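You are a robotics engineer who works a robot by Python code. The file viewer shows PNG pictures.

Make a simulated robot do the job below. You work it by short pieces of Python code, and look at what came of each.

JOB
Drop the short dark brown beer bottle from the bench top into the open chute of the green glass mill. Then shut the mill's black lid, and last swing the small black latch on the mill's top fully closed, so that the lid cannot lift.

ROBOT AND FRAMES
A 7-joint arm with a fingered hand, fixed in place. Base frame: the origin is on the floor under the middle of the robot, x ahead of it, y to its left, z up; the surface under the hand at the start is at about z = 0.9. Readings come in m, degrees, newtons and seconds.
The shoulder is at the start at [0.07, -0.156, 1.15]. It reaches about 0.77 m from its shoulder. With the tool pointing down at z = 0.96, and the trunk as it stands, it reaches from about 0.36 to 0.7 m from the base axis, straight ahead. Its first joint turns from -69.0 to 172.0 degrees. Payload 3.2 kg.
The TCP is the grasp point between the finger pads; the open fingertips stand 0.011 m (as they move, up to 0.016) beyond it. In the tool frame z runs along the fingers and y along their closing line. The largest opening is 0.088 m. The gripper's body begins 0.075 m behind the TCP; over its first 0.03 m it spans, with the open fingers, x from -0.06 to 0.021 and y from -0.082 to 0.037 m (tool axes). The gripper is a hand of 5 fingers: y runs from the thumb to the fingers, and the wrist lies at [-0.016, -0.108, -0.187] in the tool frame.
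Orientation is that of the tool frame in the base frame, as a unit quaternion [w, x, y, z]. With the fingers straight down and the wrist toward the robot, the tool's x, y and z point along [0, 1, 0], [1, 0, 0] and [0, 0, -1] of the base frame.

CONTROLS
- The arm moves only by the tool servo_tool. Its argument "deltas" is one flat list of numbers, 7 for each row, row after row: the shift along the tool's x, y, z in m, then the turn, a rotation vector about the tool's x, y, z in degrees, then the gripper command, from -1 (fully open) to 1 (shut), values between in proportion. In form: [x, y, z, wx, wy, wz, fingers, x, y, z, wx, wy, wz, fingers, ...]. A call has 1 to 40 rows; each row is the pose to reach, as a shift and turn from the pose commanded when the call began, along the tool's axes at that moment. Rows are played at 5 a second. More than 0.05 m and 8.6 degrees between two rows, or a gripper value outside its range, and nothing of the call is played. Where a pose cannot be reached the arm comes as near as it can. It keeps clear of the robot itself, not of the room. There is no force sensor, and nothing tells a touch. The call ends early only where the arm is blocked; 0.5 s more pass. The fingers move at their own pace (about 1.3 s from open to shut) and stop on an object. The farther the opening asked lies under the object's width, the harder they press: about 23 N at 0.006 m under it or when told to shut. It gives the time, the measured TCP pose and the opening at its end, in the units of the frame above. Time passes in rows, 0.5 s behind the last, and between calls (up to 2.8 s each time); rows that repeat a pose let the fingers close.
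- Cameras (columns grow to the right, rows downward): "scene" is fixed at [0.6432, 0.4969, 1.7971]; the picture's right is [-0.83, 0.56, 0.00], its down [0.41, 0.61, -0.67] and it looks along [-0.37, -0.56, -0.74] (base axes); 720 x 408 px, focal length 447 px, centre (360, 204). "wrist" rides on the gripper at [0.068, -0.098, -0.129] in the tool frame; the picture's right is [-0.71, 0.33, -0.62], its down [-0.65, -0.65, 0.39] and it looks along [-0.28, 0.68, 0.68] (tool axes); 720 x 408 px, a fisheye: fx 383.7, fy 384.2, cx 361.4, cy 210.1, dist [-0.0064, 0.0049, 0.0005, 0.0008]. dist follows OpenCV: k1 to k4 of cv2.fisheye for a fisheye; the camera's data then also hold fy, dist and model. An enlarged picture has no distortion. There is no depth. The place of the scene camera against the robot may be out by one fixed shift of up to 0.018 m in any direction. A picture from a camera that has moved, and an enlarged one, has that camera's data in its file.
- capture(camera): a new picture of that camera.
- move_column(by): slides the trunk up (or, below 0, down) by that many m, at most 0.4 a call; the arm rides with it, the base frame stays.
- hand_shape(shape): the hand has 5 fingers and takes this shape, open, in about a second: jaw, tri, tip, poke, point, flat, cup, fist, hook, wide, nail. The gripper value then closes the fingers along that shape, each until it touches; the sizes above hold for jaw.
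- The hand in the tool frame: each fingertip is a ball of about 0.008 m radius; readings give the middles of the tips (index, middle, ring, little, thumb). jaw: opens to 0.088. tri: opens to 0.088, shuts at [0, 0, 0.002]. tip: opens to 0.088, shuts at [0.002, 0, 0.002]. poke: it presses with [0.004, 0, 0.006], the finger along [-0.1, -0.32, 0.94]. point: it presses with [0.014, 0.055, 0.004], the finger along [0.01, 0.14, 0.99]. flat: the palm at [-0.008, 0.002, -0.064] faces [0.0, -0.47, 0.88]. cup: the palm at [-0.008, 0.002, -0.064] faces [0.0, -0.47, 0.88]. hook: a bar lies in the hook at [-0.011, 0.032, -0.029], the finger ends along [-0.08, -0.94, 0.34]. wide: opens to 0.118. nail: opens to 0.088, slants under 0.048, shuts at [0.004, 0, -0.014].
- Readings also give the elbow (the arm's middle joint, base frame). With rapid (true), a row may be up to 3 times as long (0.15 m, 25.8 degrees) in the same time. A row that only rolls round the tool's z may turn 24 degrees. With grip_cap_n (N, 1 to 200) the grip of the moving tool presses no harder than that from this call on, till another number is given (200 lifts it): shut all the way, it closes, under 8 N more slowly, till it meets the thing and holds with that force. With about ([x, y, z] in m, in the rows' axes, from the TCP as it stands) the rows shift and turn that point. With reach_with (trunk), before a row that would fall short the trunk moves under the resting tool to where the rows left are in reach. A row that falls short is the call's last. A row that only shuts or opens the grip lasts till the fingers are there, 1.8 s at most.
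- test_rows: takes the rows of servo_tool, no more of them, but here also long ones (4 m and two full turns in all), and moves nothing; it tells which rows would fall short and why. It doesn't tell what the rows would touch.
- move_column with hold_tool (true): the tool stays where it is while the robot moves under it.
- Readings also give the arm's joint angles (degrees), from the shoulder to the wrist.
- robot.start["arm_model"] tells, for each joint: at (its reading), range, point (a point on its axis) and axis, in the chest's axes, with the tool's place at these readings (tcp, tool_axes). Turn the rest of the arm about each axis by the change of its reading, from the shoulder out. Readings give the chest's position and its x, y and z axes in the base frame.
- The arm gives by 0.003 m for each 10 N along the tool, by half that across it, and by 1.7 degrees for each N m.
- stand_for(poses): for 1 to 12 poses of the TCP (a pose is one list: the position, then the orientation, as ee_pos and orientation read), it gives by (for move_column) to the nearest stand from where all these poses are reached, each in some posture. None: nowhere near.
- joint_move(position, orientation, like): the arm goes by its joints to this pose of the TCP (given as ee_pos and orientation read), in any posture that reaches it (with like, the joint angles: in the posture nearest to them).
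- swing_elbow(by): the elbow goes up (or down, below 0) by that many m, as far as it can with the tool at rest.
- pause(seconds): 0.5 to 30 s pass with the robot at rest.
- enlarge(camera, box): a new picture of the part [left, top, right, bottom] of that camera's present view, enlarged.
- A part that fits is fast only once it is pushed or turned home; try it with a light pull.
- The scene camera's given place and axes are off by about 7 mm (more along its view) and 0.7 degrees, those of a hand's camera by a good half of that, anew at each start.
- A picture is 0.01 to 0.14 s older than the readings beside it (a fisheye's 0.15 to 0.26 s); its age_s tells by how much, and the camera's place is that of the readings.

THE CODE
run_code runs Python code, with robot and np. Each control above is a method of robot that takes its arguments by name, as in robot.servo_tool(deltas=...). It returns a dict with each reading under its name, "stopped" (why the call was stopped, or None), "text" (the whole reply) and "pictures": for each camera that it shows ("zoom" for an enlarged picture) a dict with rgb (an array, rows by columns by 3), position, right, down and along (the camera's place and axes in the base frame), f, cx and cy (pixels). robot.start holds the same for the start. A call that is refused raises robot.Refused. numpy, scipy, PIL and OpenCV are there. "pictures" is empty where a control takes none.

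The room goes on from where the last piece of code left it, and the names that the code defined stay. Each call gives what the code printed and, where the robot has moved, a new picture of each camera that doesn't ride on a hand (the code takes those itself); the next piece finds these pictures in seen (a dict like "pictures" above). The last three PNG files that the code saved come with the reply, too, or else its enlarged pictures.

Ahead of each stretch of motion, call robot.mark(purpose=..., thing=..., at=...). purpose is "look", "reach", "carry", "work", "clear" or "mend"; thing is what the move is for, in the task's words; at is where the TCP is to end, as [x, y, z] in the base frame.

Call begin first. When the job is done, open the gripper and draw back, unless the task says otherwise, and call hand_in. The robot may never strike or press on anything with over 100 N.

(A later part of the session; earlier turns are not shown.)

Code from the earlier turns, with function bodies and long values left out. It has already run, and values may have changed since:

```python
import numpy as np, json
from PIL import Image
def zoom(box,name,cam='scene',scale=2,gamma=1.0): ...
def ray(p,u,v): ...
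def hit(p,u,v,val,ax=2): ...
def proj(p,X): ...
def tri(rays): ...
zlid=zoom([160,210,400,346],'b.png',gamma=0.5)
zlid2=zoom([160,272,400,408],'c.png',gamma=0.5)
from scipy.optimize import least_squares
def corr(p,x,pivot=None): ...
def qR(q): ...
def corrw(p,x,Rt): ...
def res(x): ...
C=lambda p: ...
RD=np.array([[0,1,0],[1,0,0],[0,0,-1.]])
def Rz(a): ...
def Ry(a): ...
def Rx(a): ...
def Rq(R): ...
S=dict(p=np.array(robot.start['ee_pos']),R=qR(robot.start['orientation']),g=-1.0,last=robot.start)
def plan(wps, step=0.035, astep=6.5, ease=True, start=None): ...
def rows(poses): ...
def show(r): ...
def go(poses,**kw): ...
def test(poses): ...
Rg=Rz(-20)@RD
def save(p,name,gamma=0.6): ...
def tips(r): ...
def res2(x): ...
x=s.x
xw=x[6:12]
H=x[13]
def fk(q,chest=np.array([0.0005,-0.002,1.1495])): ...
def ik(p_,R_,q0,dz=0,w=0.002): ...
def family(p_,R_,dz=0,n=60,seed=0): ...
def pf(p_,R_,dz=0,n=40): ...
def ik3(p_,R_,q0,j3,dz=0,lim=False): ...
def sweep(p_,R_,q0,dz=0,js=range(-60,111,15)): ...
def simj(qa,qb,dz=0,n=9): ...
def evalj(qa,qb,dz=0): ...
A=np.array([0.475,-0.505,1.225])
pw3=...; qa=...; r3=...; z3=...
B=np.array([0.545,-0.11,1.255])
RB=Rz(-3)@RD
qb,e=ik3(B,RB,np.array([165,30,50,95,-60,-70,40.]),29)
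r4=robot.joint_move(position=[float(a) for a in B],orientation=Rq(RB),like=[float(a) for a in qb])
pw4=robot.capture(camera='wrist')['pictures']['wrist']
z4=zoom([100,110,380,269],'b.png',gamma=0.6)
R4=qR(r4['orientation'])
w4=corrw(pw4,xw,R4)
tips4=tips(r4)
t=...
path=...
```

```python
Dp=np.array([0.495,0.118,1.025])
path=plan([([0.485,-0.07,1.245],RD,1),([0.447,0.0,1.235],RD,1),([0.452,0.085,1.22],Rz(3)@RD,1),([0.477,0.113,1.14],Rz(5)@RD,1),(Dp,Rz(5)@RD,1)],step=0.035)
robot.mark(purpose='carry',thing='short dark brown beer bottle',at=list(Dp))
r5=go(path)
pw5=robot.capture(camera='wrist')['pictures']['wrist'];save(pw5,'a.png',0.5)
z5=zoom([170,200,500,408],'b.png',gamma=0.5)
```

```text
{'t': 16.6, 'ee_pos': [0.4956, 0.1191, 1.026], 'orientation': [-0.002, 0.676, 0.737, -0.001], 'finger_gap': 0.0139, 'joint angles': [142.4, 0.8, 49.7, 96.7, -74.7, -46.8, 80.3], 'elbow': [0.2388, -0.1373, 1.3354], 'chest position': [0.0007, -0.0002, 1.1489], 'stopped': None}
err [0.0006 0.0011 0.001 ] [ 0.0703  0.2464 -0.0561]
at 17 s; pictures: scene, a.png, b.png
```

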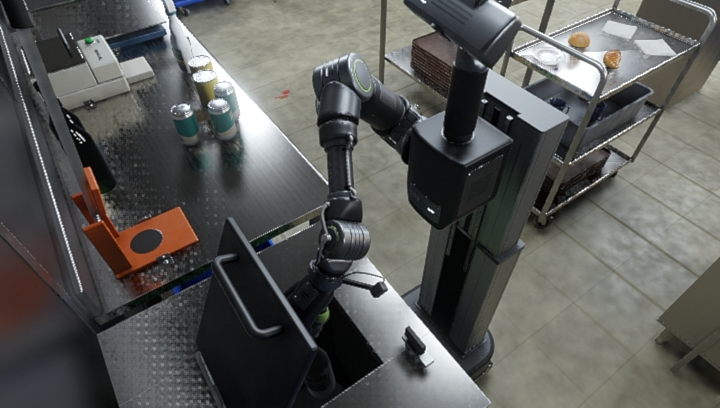

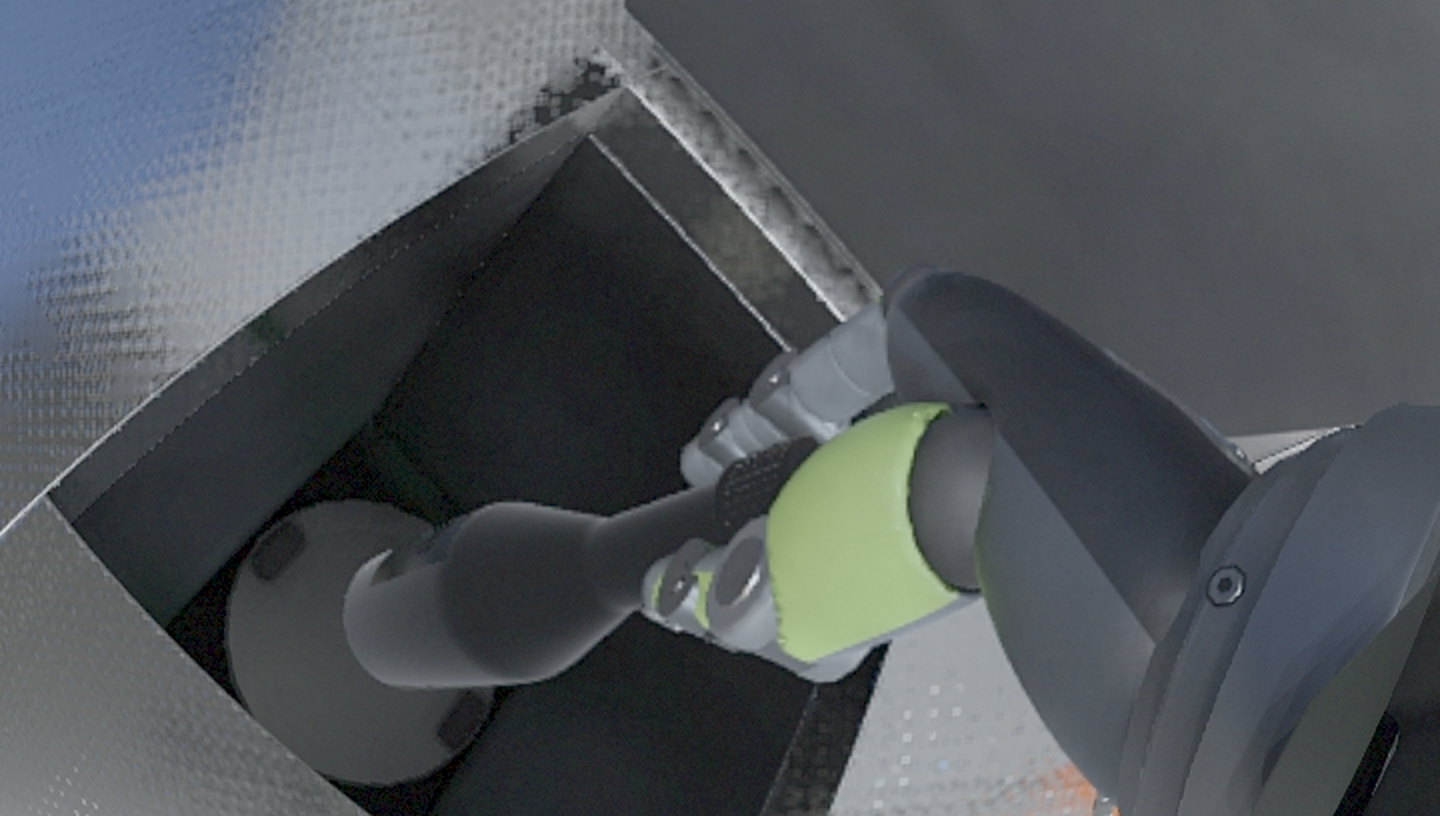

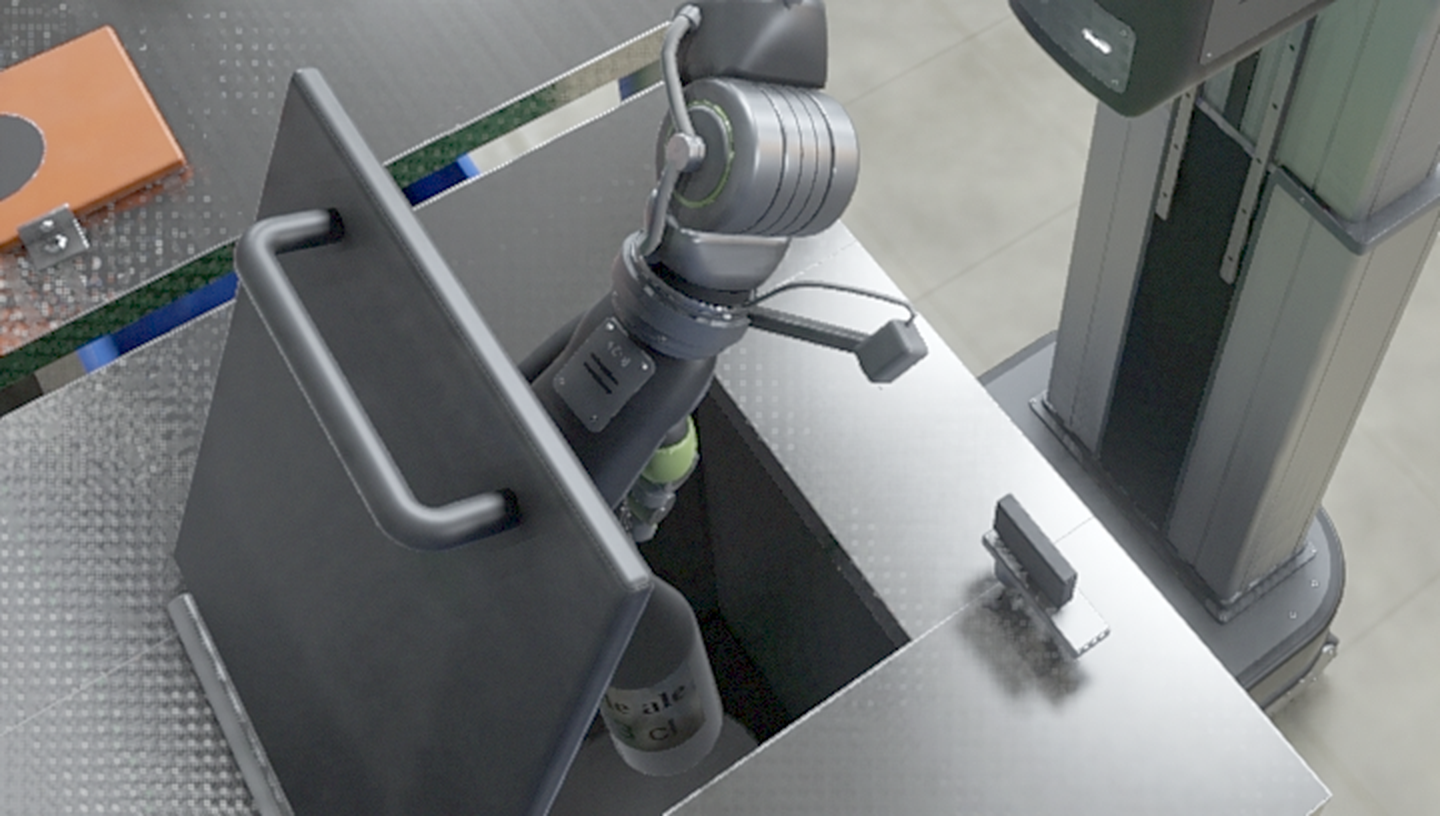

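```python
robot.mark(purpose='clear',thing='short dark brown beer bottle',at=list(Dp))
r6=go([(S['p'],S['R'],-0.2)])
print(r6['fingertips'])
pw6=robot.capture(camera='wrist')['pictures']['wrist'];save(pw6,'a.png',0.5)
z6=zoom([170,200,500,408],'b.png',gamma=0.5)
```

```text
{'t': 18.4, 'ee_pos': [0.4951, 0.1193, 1.0264], 'orientation': [-0.002, 0.675, 0.738, -0.001], 'finger_gap': 0.0512, 'joint angles': [142.4, 0.9, 49.7, 96.8, -74.7, -46.7, 80.4], 'elbow': [0.2388, -0.1373, 1.3354], 'chest position': [0.0004, -0.0002, 1.1489], 'stopped': None}
err [0.0001 0.0013 0.0014] [0.0703 0.2464 0.1058]
[[0.0078, 0.0305, 0.0039], [-0.01, 0.0356, 0.0029], [-0.028, 0.0341, 0.0004], [-0.0444, 0.0338, -0.0145], [0.0004, -0.0348, 0.0018]]
at 20 s; pictures: scene, a.png, b.png
```

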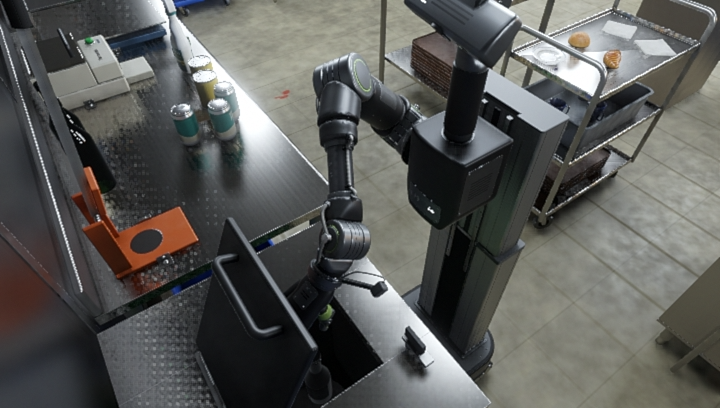

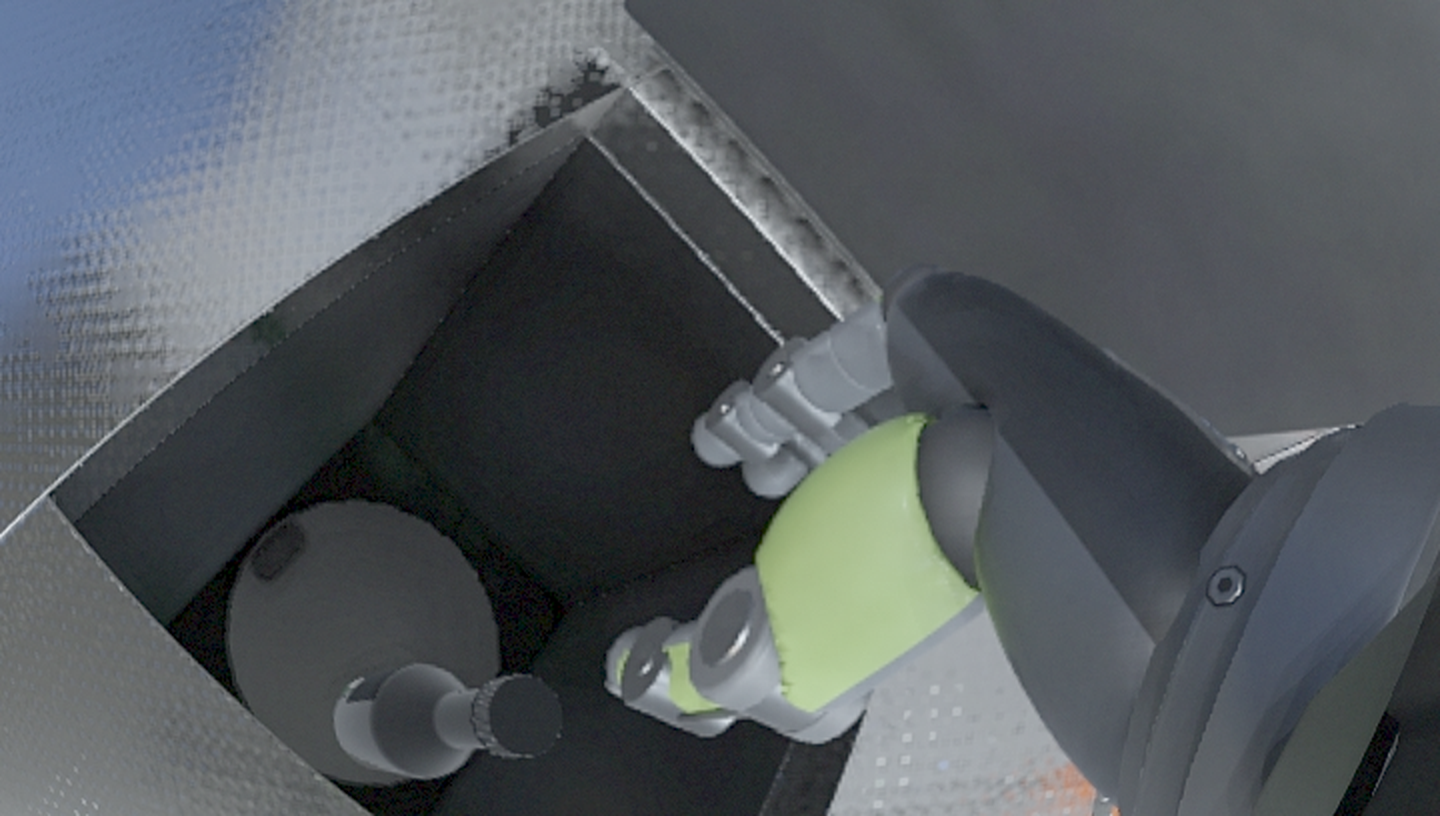

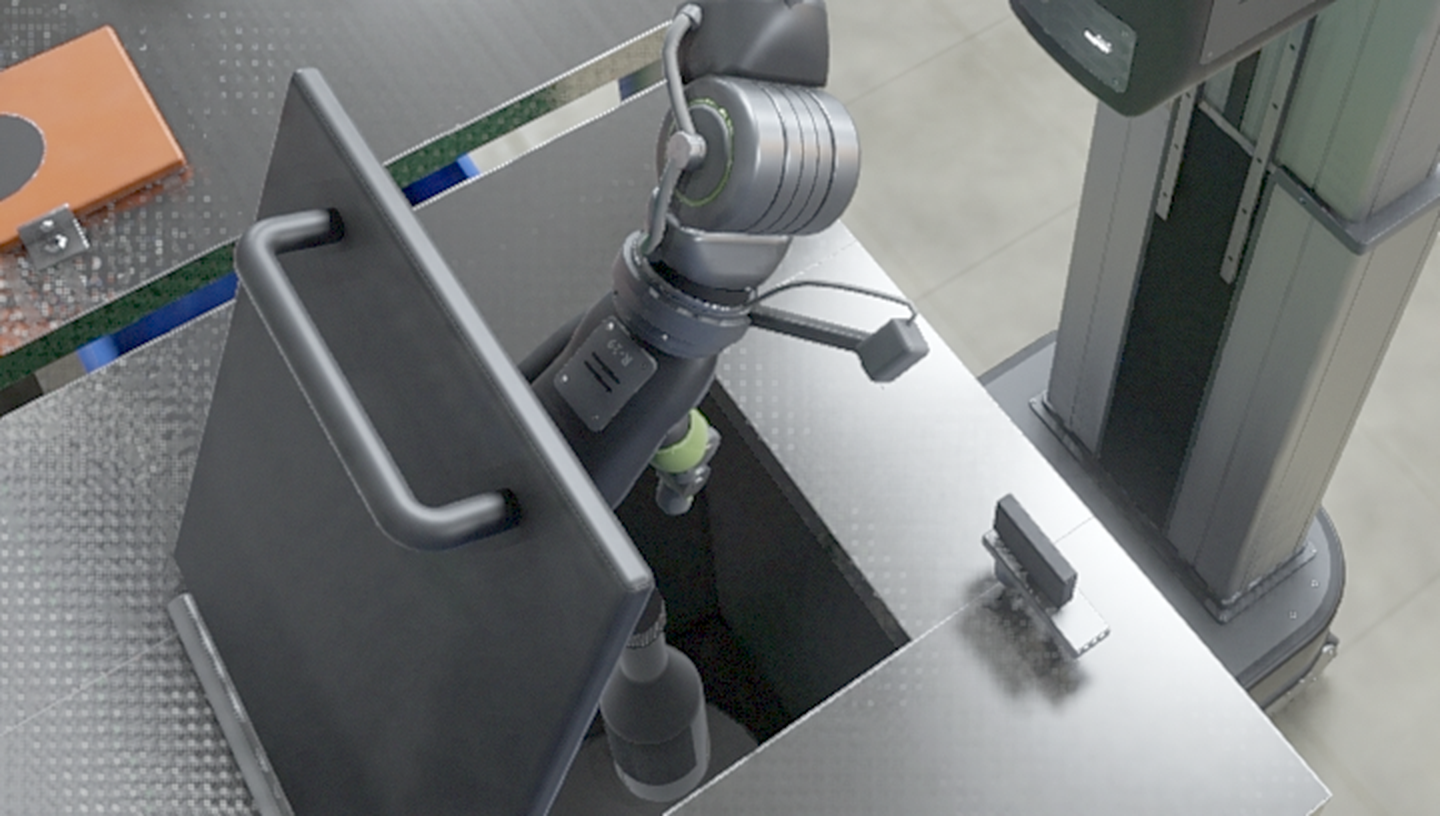

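```python
R6=qR(r6['orientation']);w6=corrw(pw6,xw,R6)
print('cap now',tri([ray(w6,525/2,715/2),ray(C(z6),645/2,600/2)]))
print('chute corners',hit(w6,628/2,86/2,H),hit(w6,48/2,492/2,H))
print('lid bottom corner',[hit(w6,625/2,8/2,v,1) for v in (0.262,)], tri([ray(w6,625/2,8/2),ray(w4,55/2,112/2)]))
print('lid bottom far corner',hit(w4,360/2,368/2,0.001,1),tri([ray(w4,362/2,362/2),ray(C(zlid2),216/2,420/2)]))
from PIL import ImageDraw
def overlay(p,polys,name,gamma=0.5,pts=()):
    im=Image.fromarray((255*(p['rgb']/255.)**gamma).astype(np.uint8)).resize((1440,816),Image.LANCZOS);d=ImageDraw.Draw(im)
    for P in polys:
        Q=[]
        for a,b in zip(P[:-1],P[1:]):
            Q+=[tuple(proj(p,np.array(a)+(np.array(b)-np.array(a))*t)*2) for t in np.linspace(0,1,8)]
        d.line(Q,fill=(255,0,0),width=1)
    for X in pts:
        u,v=proj(p,X)*2; d.ellipse([u-4,v-4,u+4,v+4],outline=(0,255,255))
    im.save(name)
hx,hz,a0=0.672,1.005,64.8
def lidpt(s_,n_,y,a=None):
    a=np.radians(a0 if a is None else a); return np.array([hx-s_*np.cos(a)+n_*np.sin(a),y,hz+s_*np.sin(a)+n_*np.cos(a)])
polys=[[lidpt(0,0.005,0.001),lidpt(0.303,0.005,0.001),lidpt(0.303,0.005,0.26),lidpt(0,0.005,0.26),lidpt(0,0.005,0.001)],
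 [lidpt(0.303,-0.005,0.001),lidpt(0.303,-0.005,0.26),lidpt(0,-0.005,0.26)],
 [lidpt(0.272,0.005,0.057),lidpt(0.272,0.04,0.057),lidpt(0.272,0.04,0.202),lidpt(0.272,0.005,0.202)]]
overlay(C(zlid),polys,'a.png');overlay(w4,polys,'b.png');overlay(C(zlid2),polys,'c.png')
```

```text
cap now (array([0.4775, 0.0938, 0.8869]), [np.float64(0.0038861614441239234), np.float64(0.0038861614441238266)])
chute corners [0.644  0.2319 0.9957] [0.403  0.2324 0.9957]
lid bottom corner [array([0.6735, 0.262 , 1.0033])] (array([0.6535, 0.2564, 1.0144]), [np.float64(0.00046937226304163374), np.float64(0.0004693722630417567)])
lid bottom far corner [0.6668 0.001  1.0083] (array([0.6723, 0.0021, 1.0068]), [np.float64(0.0008661057639674422), np.float64(0.0008661057639673544)])
at 20 s; pictures: a.png, b.png, c.png
```

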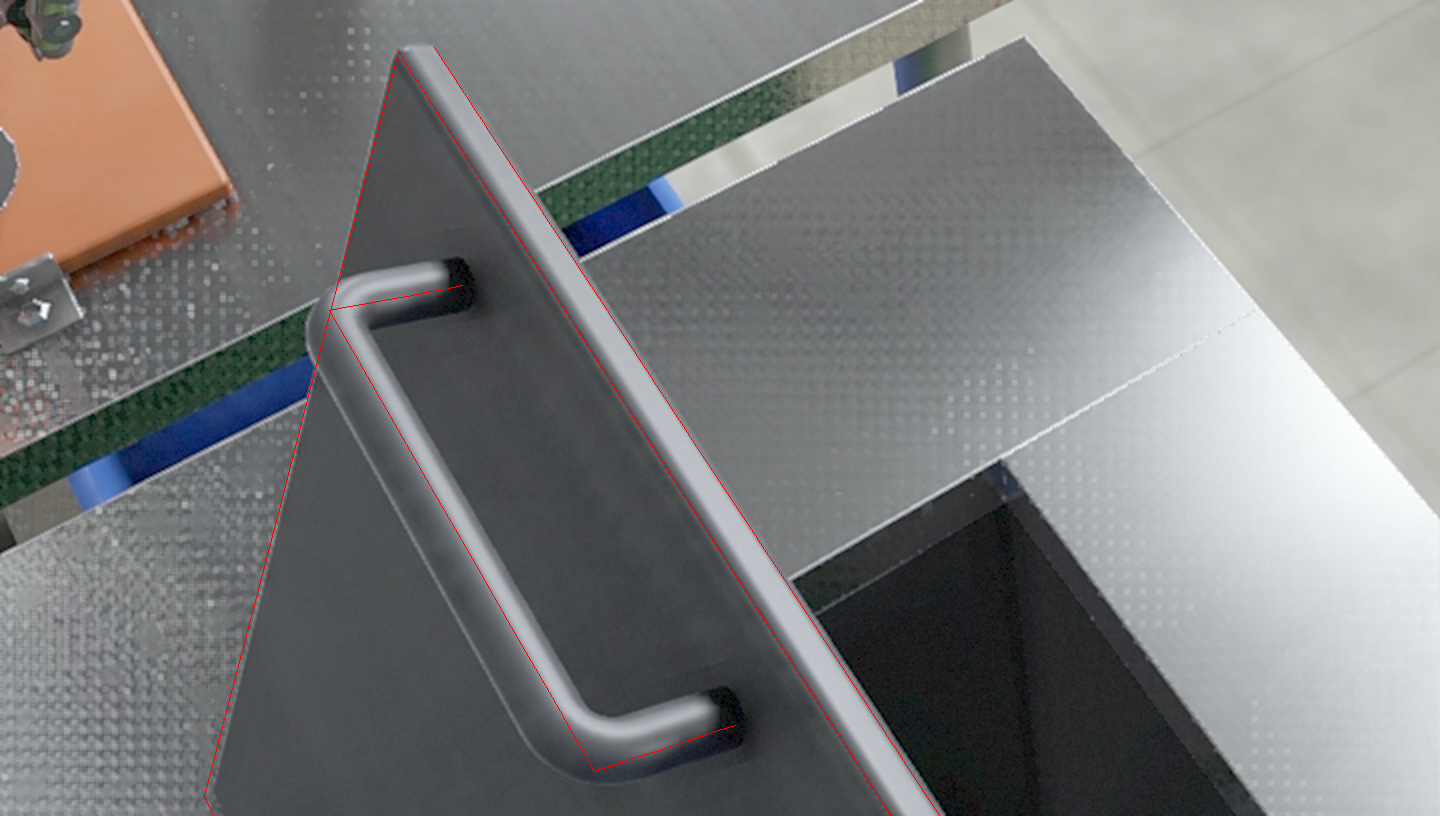

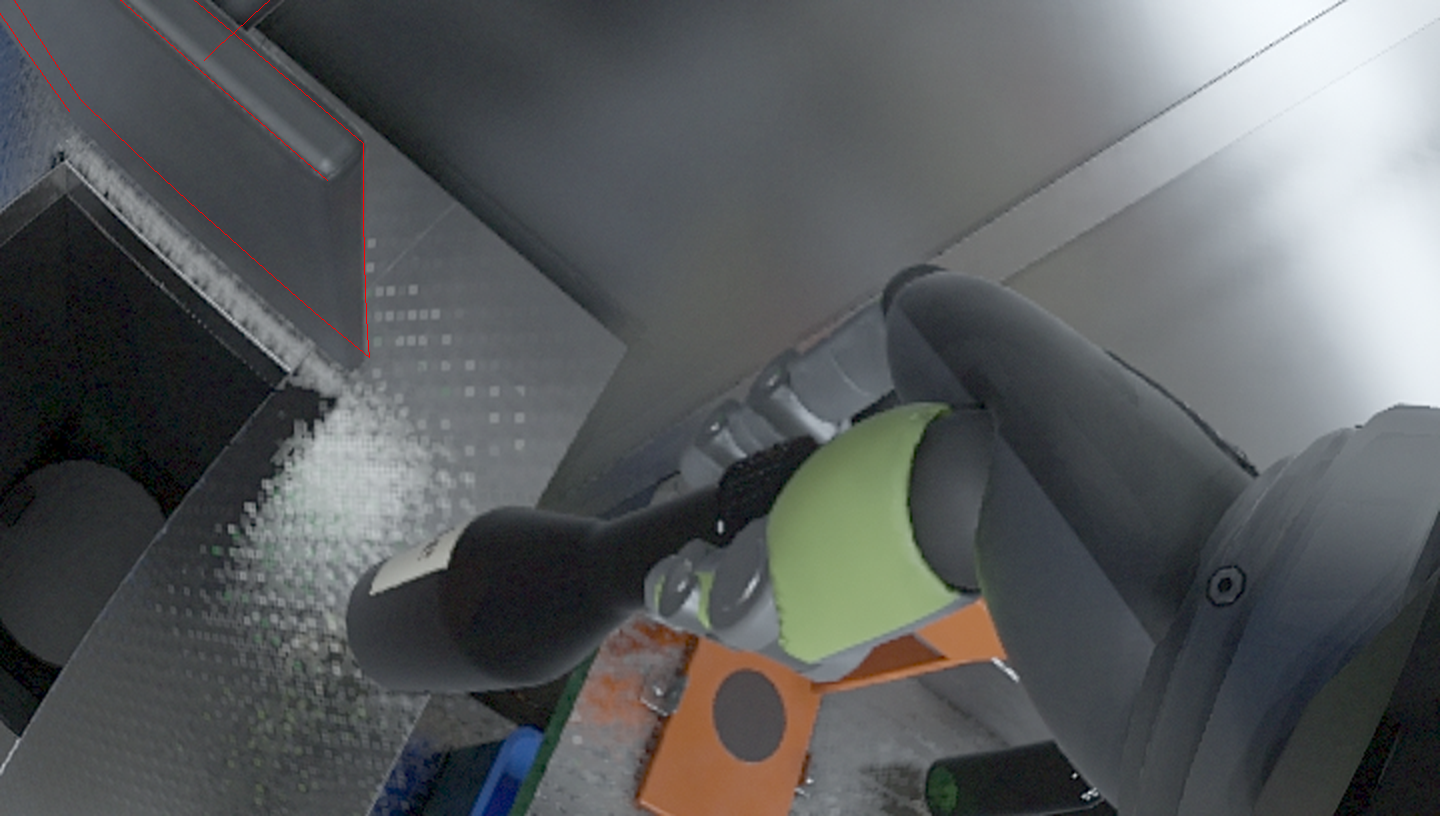

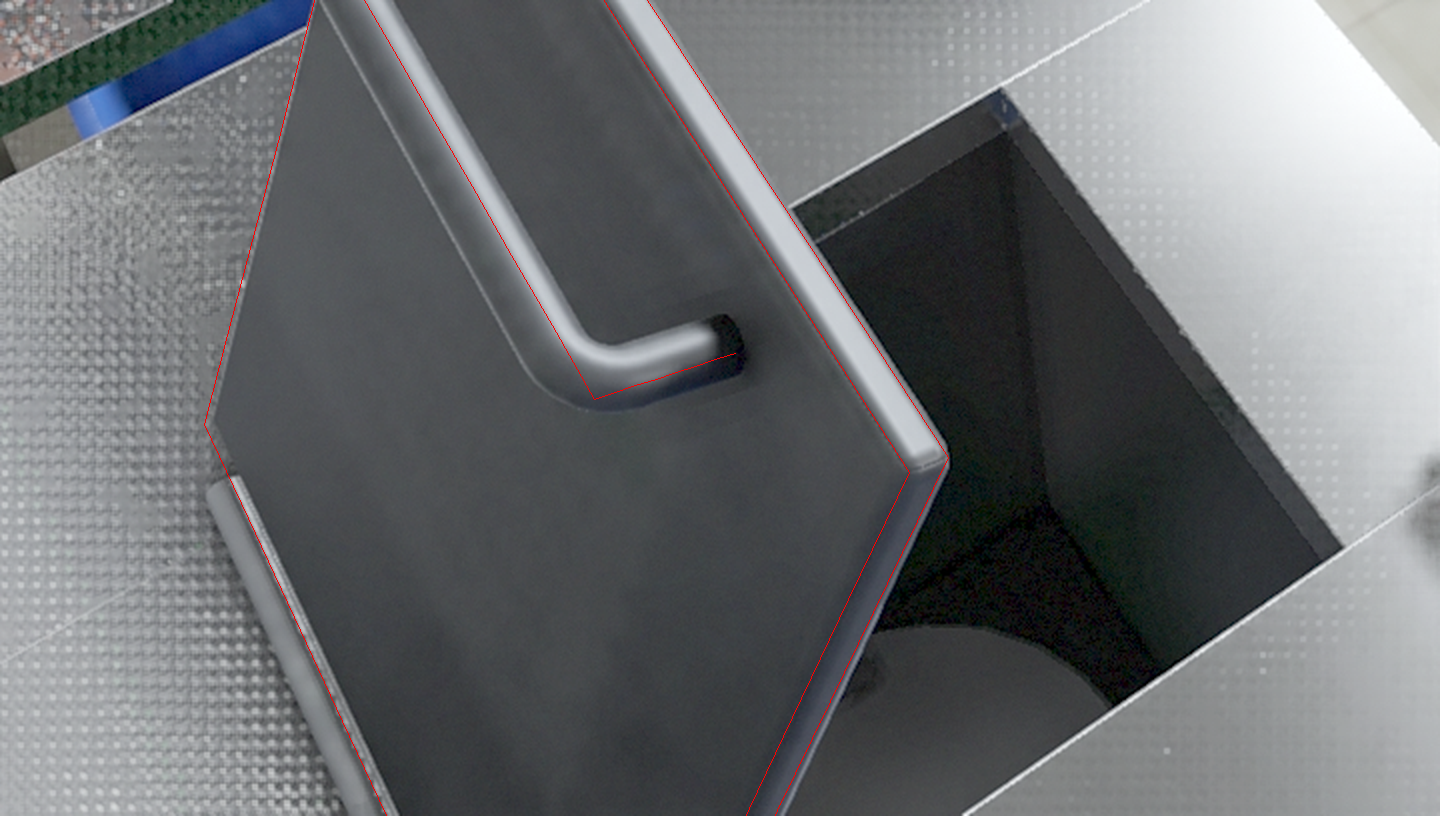

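```python
q6=np.array(r6['joint angles'])
def lean(L,yaw=0): return Rz(yaw)@Ry(-L)@RD
print(lean(15)[:,2])
for dz in(0,0.06):
    print('dz',dz)
    q=q6
    for P,L,yaw in(([0.46,0.12,1.25],8,0),([0.56,0.12,1.325],15,0),([0.598,0.12,1.31],12,0),([0.597,0.12,1.268],8,0),([0.48,0.12,1.2],8,0),([0.40,0.12,1.046],8,0),([0.32,0.265,1.03],0,45),([0.375,0.25,1.03],0,45),([0.32,0.265,1.03],0,0),([0.35,0.25,1.03],0,-30)):
        q,e=ik(np.array(P),lean(L,yaw),q,dz,w=0.01);print('  ',P,L,yaw,np.round(q),round(e,1))
```

```text
[ 0.2588  0.     -0.9659]
dz 0
   [0.46, 0.12, 1.25] 8 0 [159.   5.  64.  82. -62. -72.  66.] 0.0
   [0.56, 0.12, 1.325] 15 0 [146. -10.  62.  40. -65. -75.  45.] 0.0
   [0.598, 0.12, 1.31] 12 0 [133. -22.  61.  12. -64. -78.  33.] 6.1
   [0.597, 0.12, 1.268] 8 0 [131. -20.  61.  17. -64. -79.  35.] 0.0
   [0.48, 0.12, 1.2] 8 0 [154.   6.  62.  87. -67. -66.  72.] 0.0
   [0.4, 0.12, 1.046] 8 0 [158.   2.  59. 119. -82. -54. 108.] 0.0
   [0.32, 0.265, 1.03] 0 45 [140.  -6.  72. 104. -79. -42.  68.] 0.0
   [0.375, 0.25, 1.03] 0 45 [135.  -3.  69.  98. -79. -41.  58.] 0.0
   [0.32, 0.265, 1.03] 0 0 [146. -23.  76.  89. -71. -69. 106.] 0.0
   [0.35, 0.25, 1.03] 0 -30 [ 111.  -23.   90.   77.  -99. -106.  125.] 12.6
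dz 0.06
   [0.46, 0.12, 1.25] 8 0 [158.   6.  61.  93. -66. -64.  75.] 0.0
   [0.56, 0.12, 1.325] 15 0 [148.  -3.  59.  61. -68. -66.  58.] 0.0
   [0.598, 0.12, 1.31] 12 0 [138.  -9.  58.  44. -67. -68.  49.] 0.0
   [0.597, 0.12, 1.268] 8 0 [136.  -7.  58.  49. -66. -67.  51.] 0.0
   [0.48, 0.12, 1.2] 8 0 [154.   4.  57.  96. -72. -59.  81.] 0.0
   [0.4, 0.12, 1.046] 8 0 [152.  -5.  56. 120. -92. -51. 121.] 0.0
   [0.32, 0.265, 1.03] 0 45 [138. -12.  66. 105. -90. -35.  80.] 0.0
   [0.375, 0.25, 1.03] 0 45 [133.  -8.  62. 100. -88. -34.  69.] 0.0
   [0.32, 0.265, 1.03] 0 0 [122. -23.  78.  91. -95. -80. 115.] 0.0
   [0.35, 0.25, 1.03] 0 -30 [  93.  -23.   90.   79. -116. -110.  127.] 13.5
at 20 s; pictures: none, as the robot has not moved
```

```python
robot.mark(purpose='clear',thing='chute of the glass mill',at=[0.495,0.118,1.085])
r7=robot.move_column(by=0.06);show(r7)
S['p']=S['p']+[0,0,0.06]
P8=np.array([0.592,0.13,1.312])
path=plan([([0.468,0.12,1.16],lean(3,4),0.0),([0.458,0.122,1.25],lean(8,2),0.15),([0.495,0.126,1.32],lean(12,0),0.2),([0.55,0.129,1.328],lean(12,0),0.2),(P8,lean(10),0.2)],step=0.035)
t=robot.test_rows(deltas=rows(path));print(len(path),t['text'])
if 'every row' in t['text']:
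    robot.mark(purpose='reach',thing="mill's black lid",at=list(P8))
    r8=go(path);print(r8['fingertips'])
    pw8=robot.capture(camera='wrist')['pictures']['wrist']
    w8=corrw(pw8,xw,qR(r8['orientation']))
    polys[2]=[lidpt(0.272,0.005,0.057),lidpt(0.272,0.044,0.057),lidpt(0.272,0.044,0.202),lidpt(0.272,0.005,0.202)]
    overlay(w8,polys,'a.png',pts=tips(r8))
    z8=zoom([130,210,370,346],'b.png',gamma=0.5)
    overlay(C(z8),polys,'b.png',pts=tips(r8))
```

```text
{'t': 21.6, 'ee_pos': [0.4972, 0.1179, 1.0842], 'orientation': [-0.002, 0.675, 0.738, -0.002], 'finger_gap': 0.0507, 'joint angles': [142.3, 1.2, 50.1, 96.5, -74.7, -47.2, 80.0], 'elbow': [0.2328, -0.1426, 1.3927], 'chest position': [0.0007, -0.0011, 1.2073], 'stopped': None}
13 every row is in reach
fingertips at the last pose, as now bent (base frame): [[0.622, 0.139, 1.314], [0.627, 0.121, 1.315], [0.626, 0.103, 1.316], [0.622, 0.087, 1.331], [0.558, 0.131, 1.303]]
{'t': 24.8, 'ee_pos': [0.593, 0.1311, 1.3112], 'orientation': [0.06, 0.704, 0.705, 0.06], 'finger_gap': 0.0377, 'joint angles': [136.1, -12.9, 60.8, 36.4, -66.3, -72.6, 45.8], 'elbow': [0.2432, -0.0773, 1.367], 'chest position': [0.0011, -0.0009, 1.2087], 'stopped': None}
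err [ 0.001   0.0011 -0.0008] [-0.0071  0.2641  0.0807]
[[0.0076, 0.0249, 0.0032], [-0.01, 0.0248, 0.003], [-0.028, 0.0256, 0.0016], [-0.0441, 0.027, -0.0134], [0.0005, -0.026, 0.0018]]
at 25 s; pictures: scene, a.png, b.png
```

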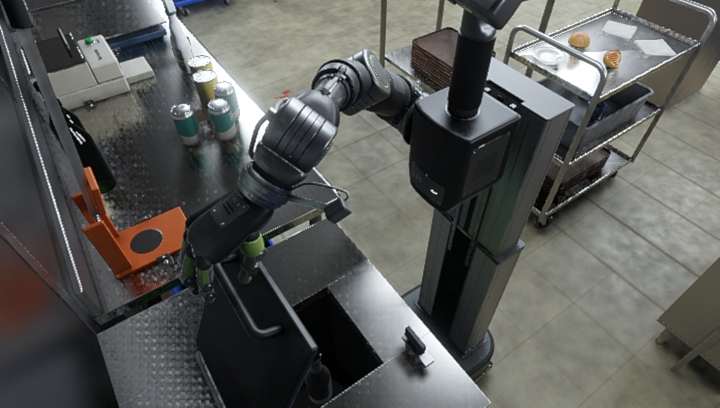

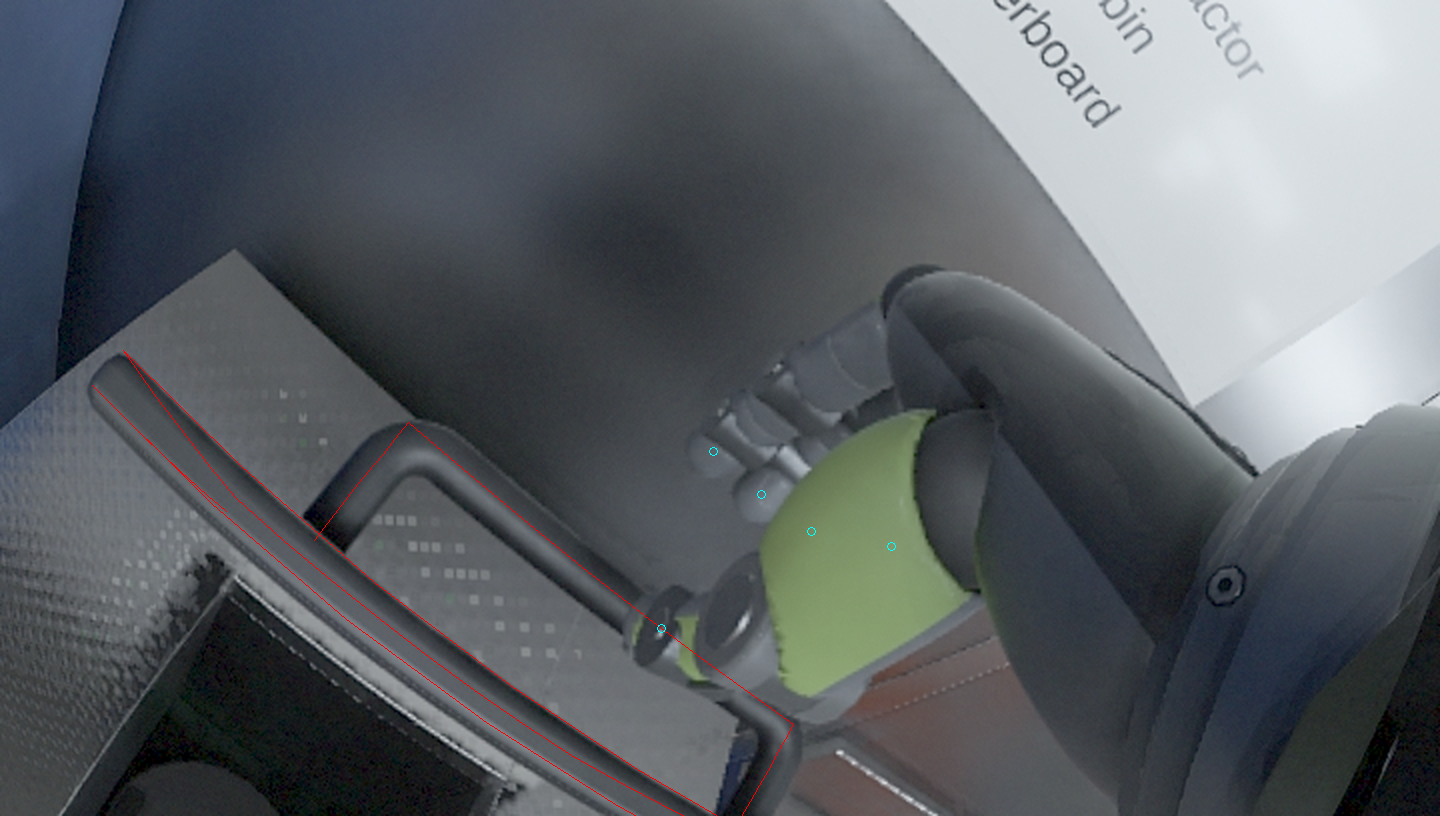

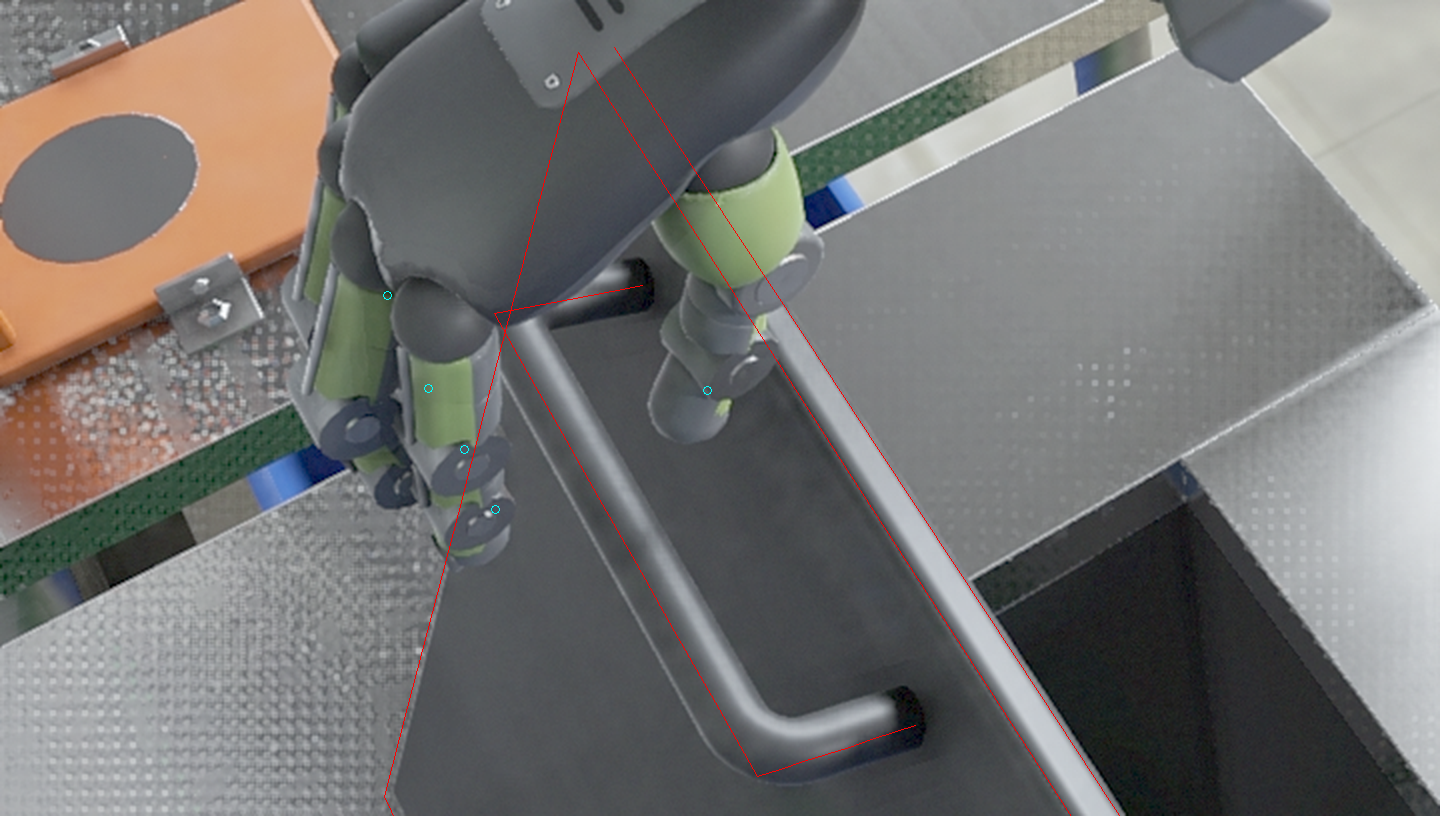

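```python
R8=qR(r8['orientation']);tips8=tips(r8);R3=qR(r3['orientation'])
def res3(x):
    r=list(res2(x)); xs=x[:6]; xw=x[6:12]; H=x[13]
    S_=lambda p:corr(p,xs)
    z=S_(z8); r+=list((proj(z,tips8[0])*2-[474,531])/5)+list((proj(z,tips8[4])*2-[686,405])/5)
    z=S_(z4); r+=list((proj(z,tips4[0])*2-[479,449])/5)+list((proj(z,tips4[4])*2-[577,392])/5)
    w4=corrw(pw4,xw,R4);w6=corrw(pw6,xw,R6);w8=corrw(pw8,xw,R8)
    r+=list((proj(w8,tips8[0])*2-[711,452])/5)+list((proj(w8,tips8[1])*2-[760,496])/5)
    # chute corners on the plane H
    a=hit(S_(zlid2),1343/2,548/2,H); r+=list((hit(w6,48/2,492/2,H)-a)[:2]/0.001)
    b6=hit(w6,628/2,86/2,H); r+=list((hit(w4,65/2,163/2,H)-b6)[:2]/0.002)+list((hit(w8,233/2,578/2,H)-b6)[:2]/0.002)
    r+=[(hit(w4,0,772/2,H)-hit(S_(zlid2),1001/2,88/2,H))[1]/0.001,(hit(w4,428/2,697/2,H)[1]-x[14])/0.0015]
    r+=list((hit(w4,290/2,376/2,H)-hit(w8,497/2,792/2,H))[:2]/0.002)
    r+=[tri([ray(w4,343/2,163/2),ray(S_(zlid),418/2,48/2)])[1][0]/0.0008,tri([ray(w8,107/2,376/2),ray(S_(zlid2),928/2,462/2)])[1][0]/0.0008]
    return np.array(r)
s=least_squares(res3,x);x=s.x
print(x[:3],np.degrees(x[3:6]),x[6:9],np.degrees(x[9:12]),np.degrees(x[12]),x[13:]);print(np.round(s.fun,1))
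xs=x[:6];xw=x[6:12];H=x[13]
w4=corrw(pw4,xw,R4);w6=corrw(pw6,xw,R6);w8=corrw(pw8,xw,R8)
print('lid corners',tri([ray(w4,343/2,163/2),ray(C(zlid),418/2,48/2)])[0],tri([ray(w8,107/2,376/2),ray(C(zlid2),928/2,462/2)])[0])
print('bend',tri([ray(w8,412/2,445/2),ray(C(z8),768/2,750/2)]))
# bar: planes through both cameras
def pl(p,a,b):
    o,d1=ray(p,a[0]/2,a[1]/2);_,d2=ray(p,b[0]/2,b[1]/2);n=np.cross(d1,d2);n/=np.linalg.norm(n);return n,n@o
n1,c1=pl(w8,(480,485),(610,596));n2,c2=pl(C(z8),(545,400),(700,665))
print(np.linalg.solve([n1,n2,[0,1,0]],[c1,c2,0.14]),n1,n2)
print('hinge',hit(C(zlid2),222/2,487/2,H+0.007),'chute',hit(w6,48/2,492/2,H),hit(w6,628/2,86/2,H))
```

```text
[-0.0174 -0.0111  0.0065] [-0.1135 -0.1005 -0.6681] [-0.0023 -0.0065 -0.0059] [-0.1983 -0.1309 -0.5592] 0.1925374438712758 [ 0.9979 -0.1302]
[-1.4 -0.9  0.5 -0.2 -0.2 -1.1 -0.8 -2.2 -2.  -0.5 -0.3 -1.4  0.4 -1.
  1.  -0.3  0.1 -1.6  0.5 -0.6 -0.4  0.2  2.6  0.1  0.3  0.   0.2 -0.3
 -0.8 -0.2 -0.4 -0.  -0.1  0.   0.3  0.   0.2  0.6 -0.4  0.   0.4  0.3
  0.3  0.2  1.   1.5  0.7  0.5 -1.2  1.1 -0.2 -0.1 -0.2  0.3 -0.5  0.6
 -0.   0.2 -0.3  0.8  0.7 -0.3 -0.  -0.5 -0.4 -1.   1.1  3.7 -0.8  0.2
  0.1]
lid corners [0.5392 0.0011 1.2808] [0.5385 0.2577 1.2808]
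bend (array([0.5871, 0.1978, 1.2736]), [np.float64(7.287016760454739e-05), np.float64(7.287016760458743e-05)])
[0.591  0.14   1.2736] [-0.7733  0.0182 -0.6337] [ 0.9971  0.0141 -0.0747]
hinge [0.6766 0.0207 1.0049] chute [0.4009 0.231  0.9979] [0.6418 0.2335 0.9979]
at 25 s; pictures: none, as the robot has not moved
```

```python
P9=np.array([0.5915,0.13,1.271])
robot.mark(purpose='reach',thing="mill's black lid",at=list(P9))
path=[(np.array([0.593,0.13,1.298]),lean(9.5),0.2),(np.array([0.593,0.13,1.28]),lean(8.5),0.2),(P9,lean(8),0.2),(P9,lean(8),1.0)]
r9=go(path,grip_cap_n=18);print(r9['fingertips'])
pw9=robot.capture(camera='wrist')['pictures']['wrist']
w9=corrw(pw9,xw,qR(r9['orientation']))
hx,hz=0.669,1.0065
polys=[[lidpt(0,0.005,0.001),lidpt(0.303,0.005,0.001),lidpt(0.303,0.005,0.26),lidpt(0,0.005,0.26),lidpt(0,0.005,0.001)],
 [lidpt(0.272,0.005,0.057),lidpt(0.272,0.043,0.057),lidpt(0.272,0.043,0.202),lidpt(0.272,0.005,0.202)]]
overlay(w9,polys,'a.png',pts=tips(r9))
z9=zoom([130,210,370,346],'b.png',gamma=0.5)
overlay(C(z9),polys,'b.png',pts=tips(r9))
```

```text
{'t': 28.0, 'ee_pos': [0.5922, 0.1304, 1.2703], 'orientation': [0.05, 0.703, 0.708, 0.047], 'finger_gap': 0.0018, 'joint angles': [136.5, -8.9, 58.5, 48.1, -66.4, -68.0, 51.5], 'elbow': [0.2493, -0.0935, 1.3728], 'chest position': [0.0015, -0.0008, 1.2086], 'stopped': None}
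err [ 0.0007  0.0004 -0.0007] [-0.2707  0.1347  0.3872]
[[0.008, 0.0078, 0.001], [-0.0099, 0.0054, 0.003], [-0.0273, 0.0085, 0.0014], [-0.0443, 0.0084, -0.0121], [-0.0013, -0.0131, 0.0019]]
at 28 s; pictures: scene, a.png, b.png
```

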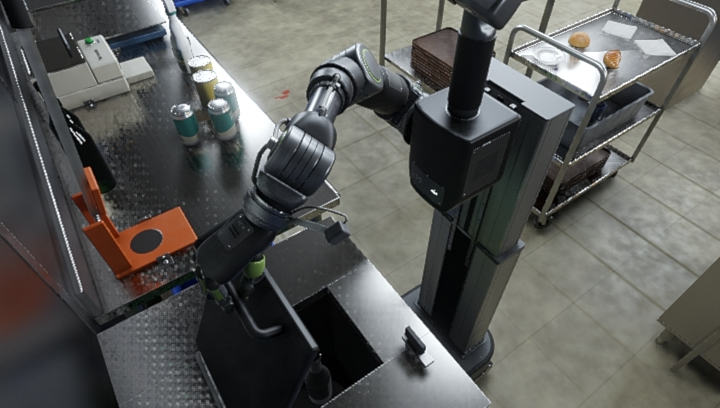

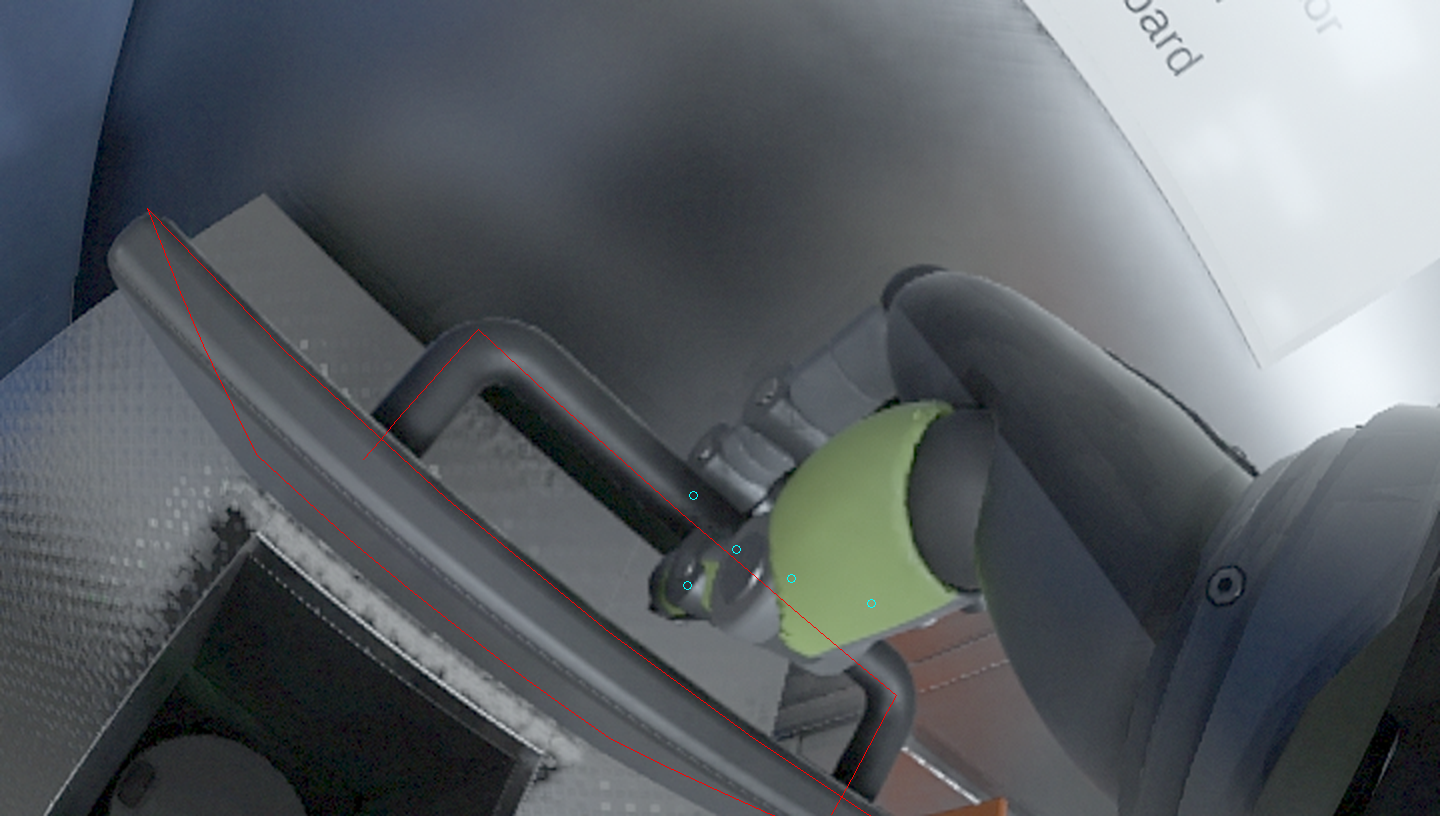

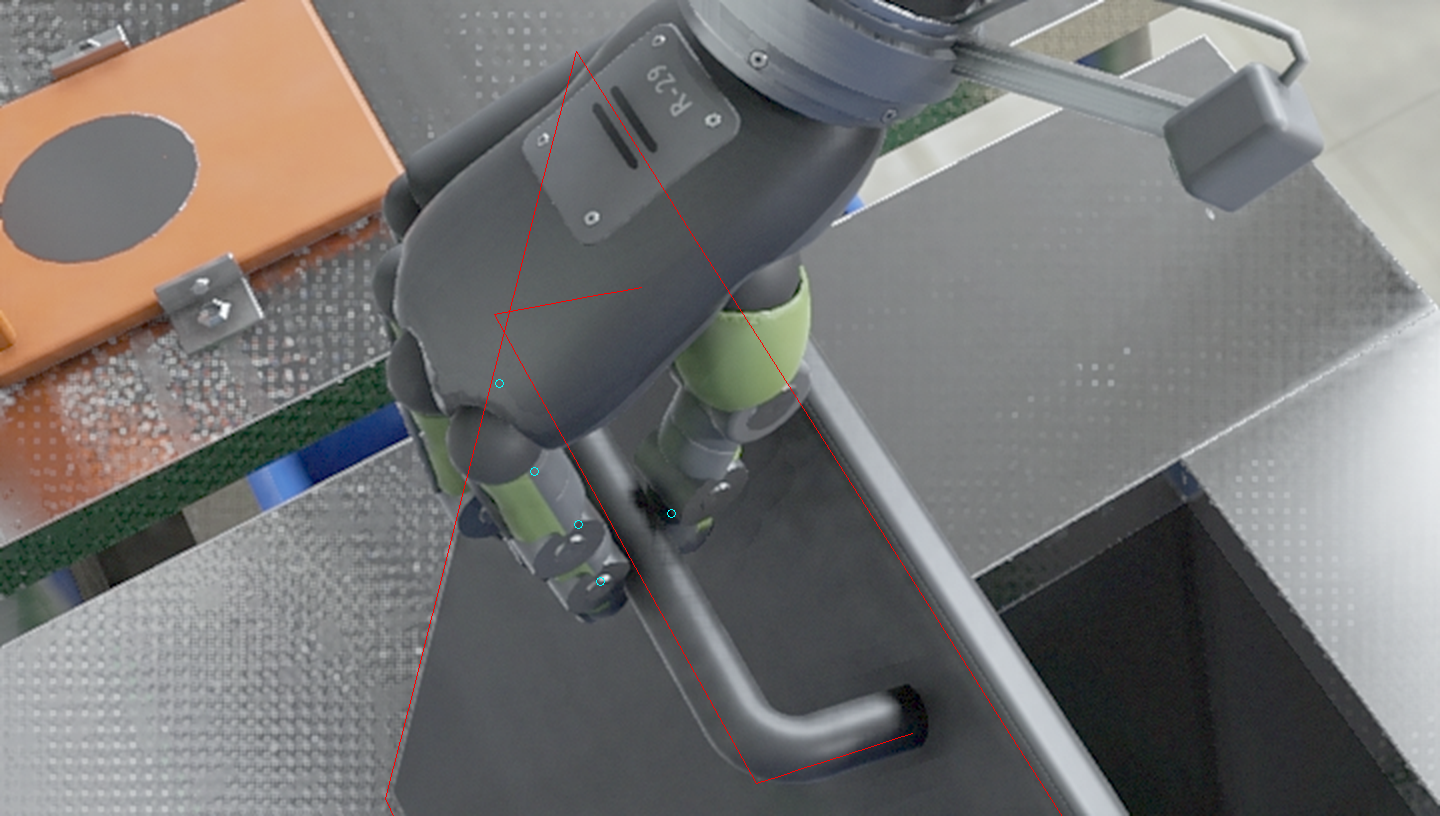

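```python
Hg=np.array([0.676,0.13,1.005]);bar=np.array([0.590,0.13,1.275])
off=P9-bar
def arc(d): return Hg+Ry(-d)@(bar-Hg)+off
print(arc(63.6))
v=np.r_[0.3,0.6,0.9,np.ones(9),0.9,0.75,0.55,0.35,0.2];ds=np.cumsum(v)/v.sum()*63.4
path=[(arc(d),lean(8),1.0) for d in ds]
t=robot.test_rows(deltas=rows(path));print(len(path),t['text'])
if 'every row' in t['text']:
    robot.mark(purpose='work',thing="mill's black lid",at=[float(a) for a in path[-1][0]])
    r10=go(path);print(r10['fingertips'])
    pw10=robot.capture(camera='wrist')['pictures']['wrist'];save(pw10,'a.png',0.5)
    z10=zoom([170,220,500,408],'b.png',gamma=0.55)
    z10b=zoom([340,300,460,368],'c.png',gamma=0.55)
```

```text
[0.3974 0.13   1.044 ]
17 every row is in reach
fingertips at the last pose, as now bent (base frame): [[0.406, 0.139, 1.045], [0.404, 0.121, 1.041], [0.406, 0.103, 1.045], [0.404, 0.087, 1.057], [0.385, 0.13, 1.041]]
{'t': 31.8, 'ee_pos': [0.403, 0.1298, 1.0462], 'orientation': [0.056, 0.702, 0.708, 0.047], 'finger_gap': 0.0029, 'joint angles': [150.8, -6.0, 57.2, 118.5, -92.2, -53.0, 119.9], 'elbow': [0.2019, -0.1077, 1.4147], 'chest position': [0.0051, 0.001, 1.2091], 'stopped': None}
err [ 0.0054 -0.0002  0.0012] [-0.7616 -0.356   0.4342]
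[[0.0083, 0.009, 0.0016], [-0.0095, 0.0057, 0.0024], [-0.0273, 0.0085, 0.0014], [-0.0449, 0.0091, -0.012], [0.0005, -0.0112, 0.0023]]
at 32 s; pictures: scene, a.png, b.png, c.png
```

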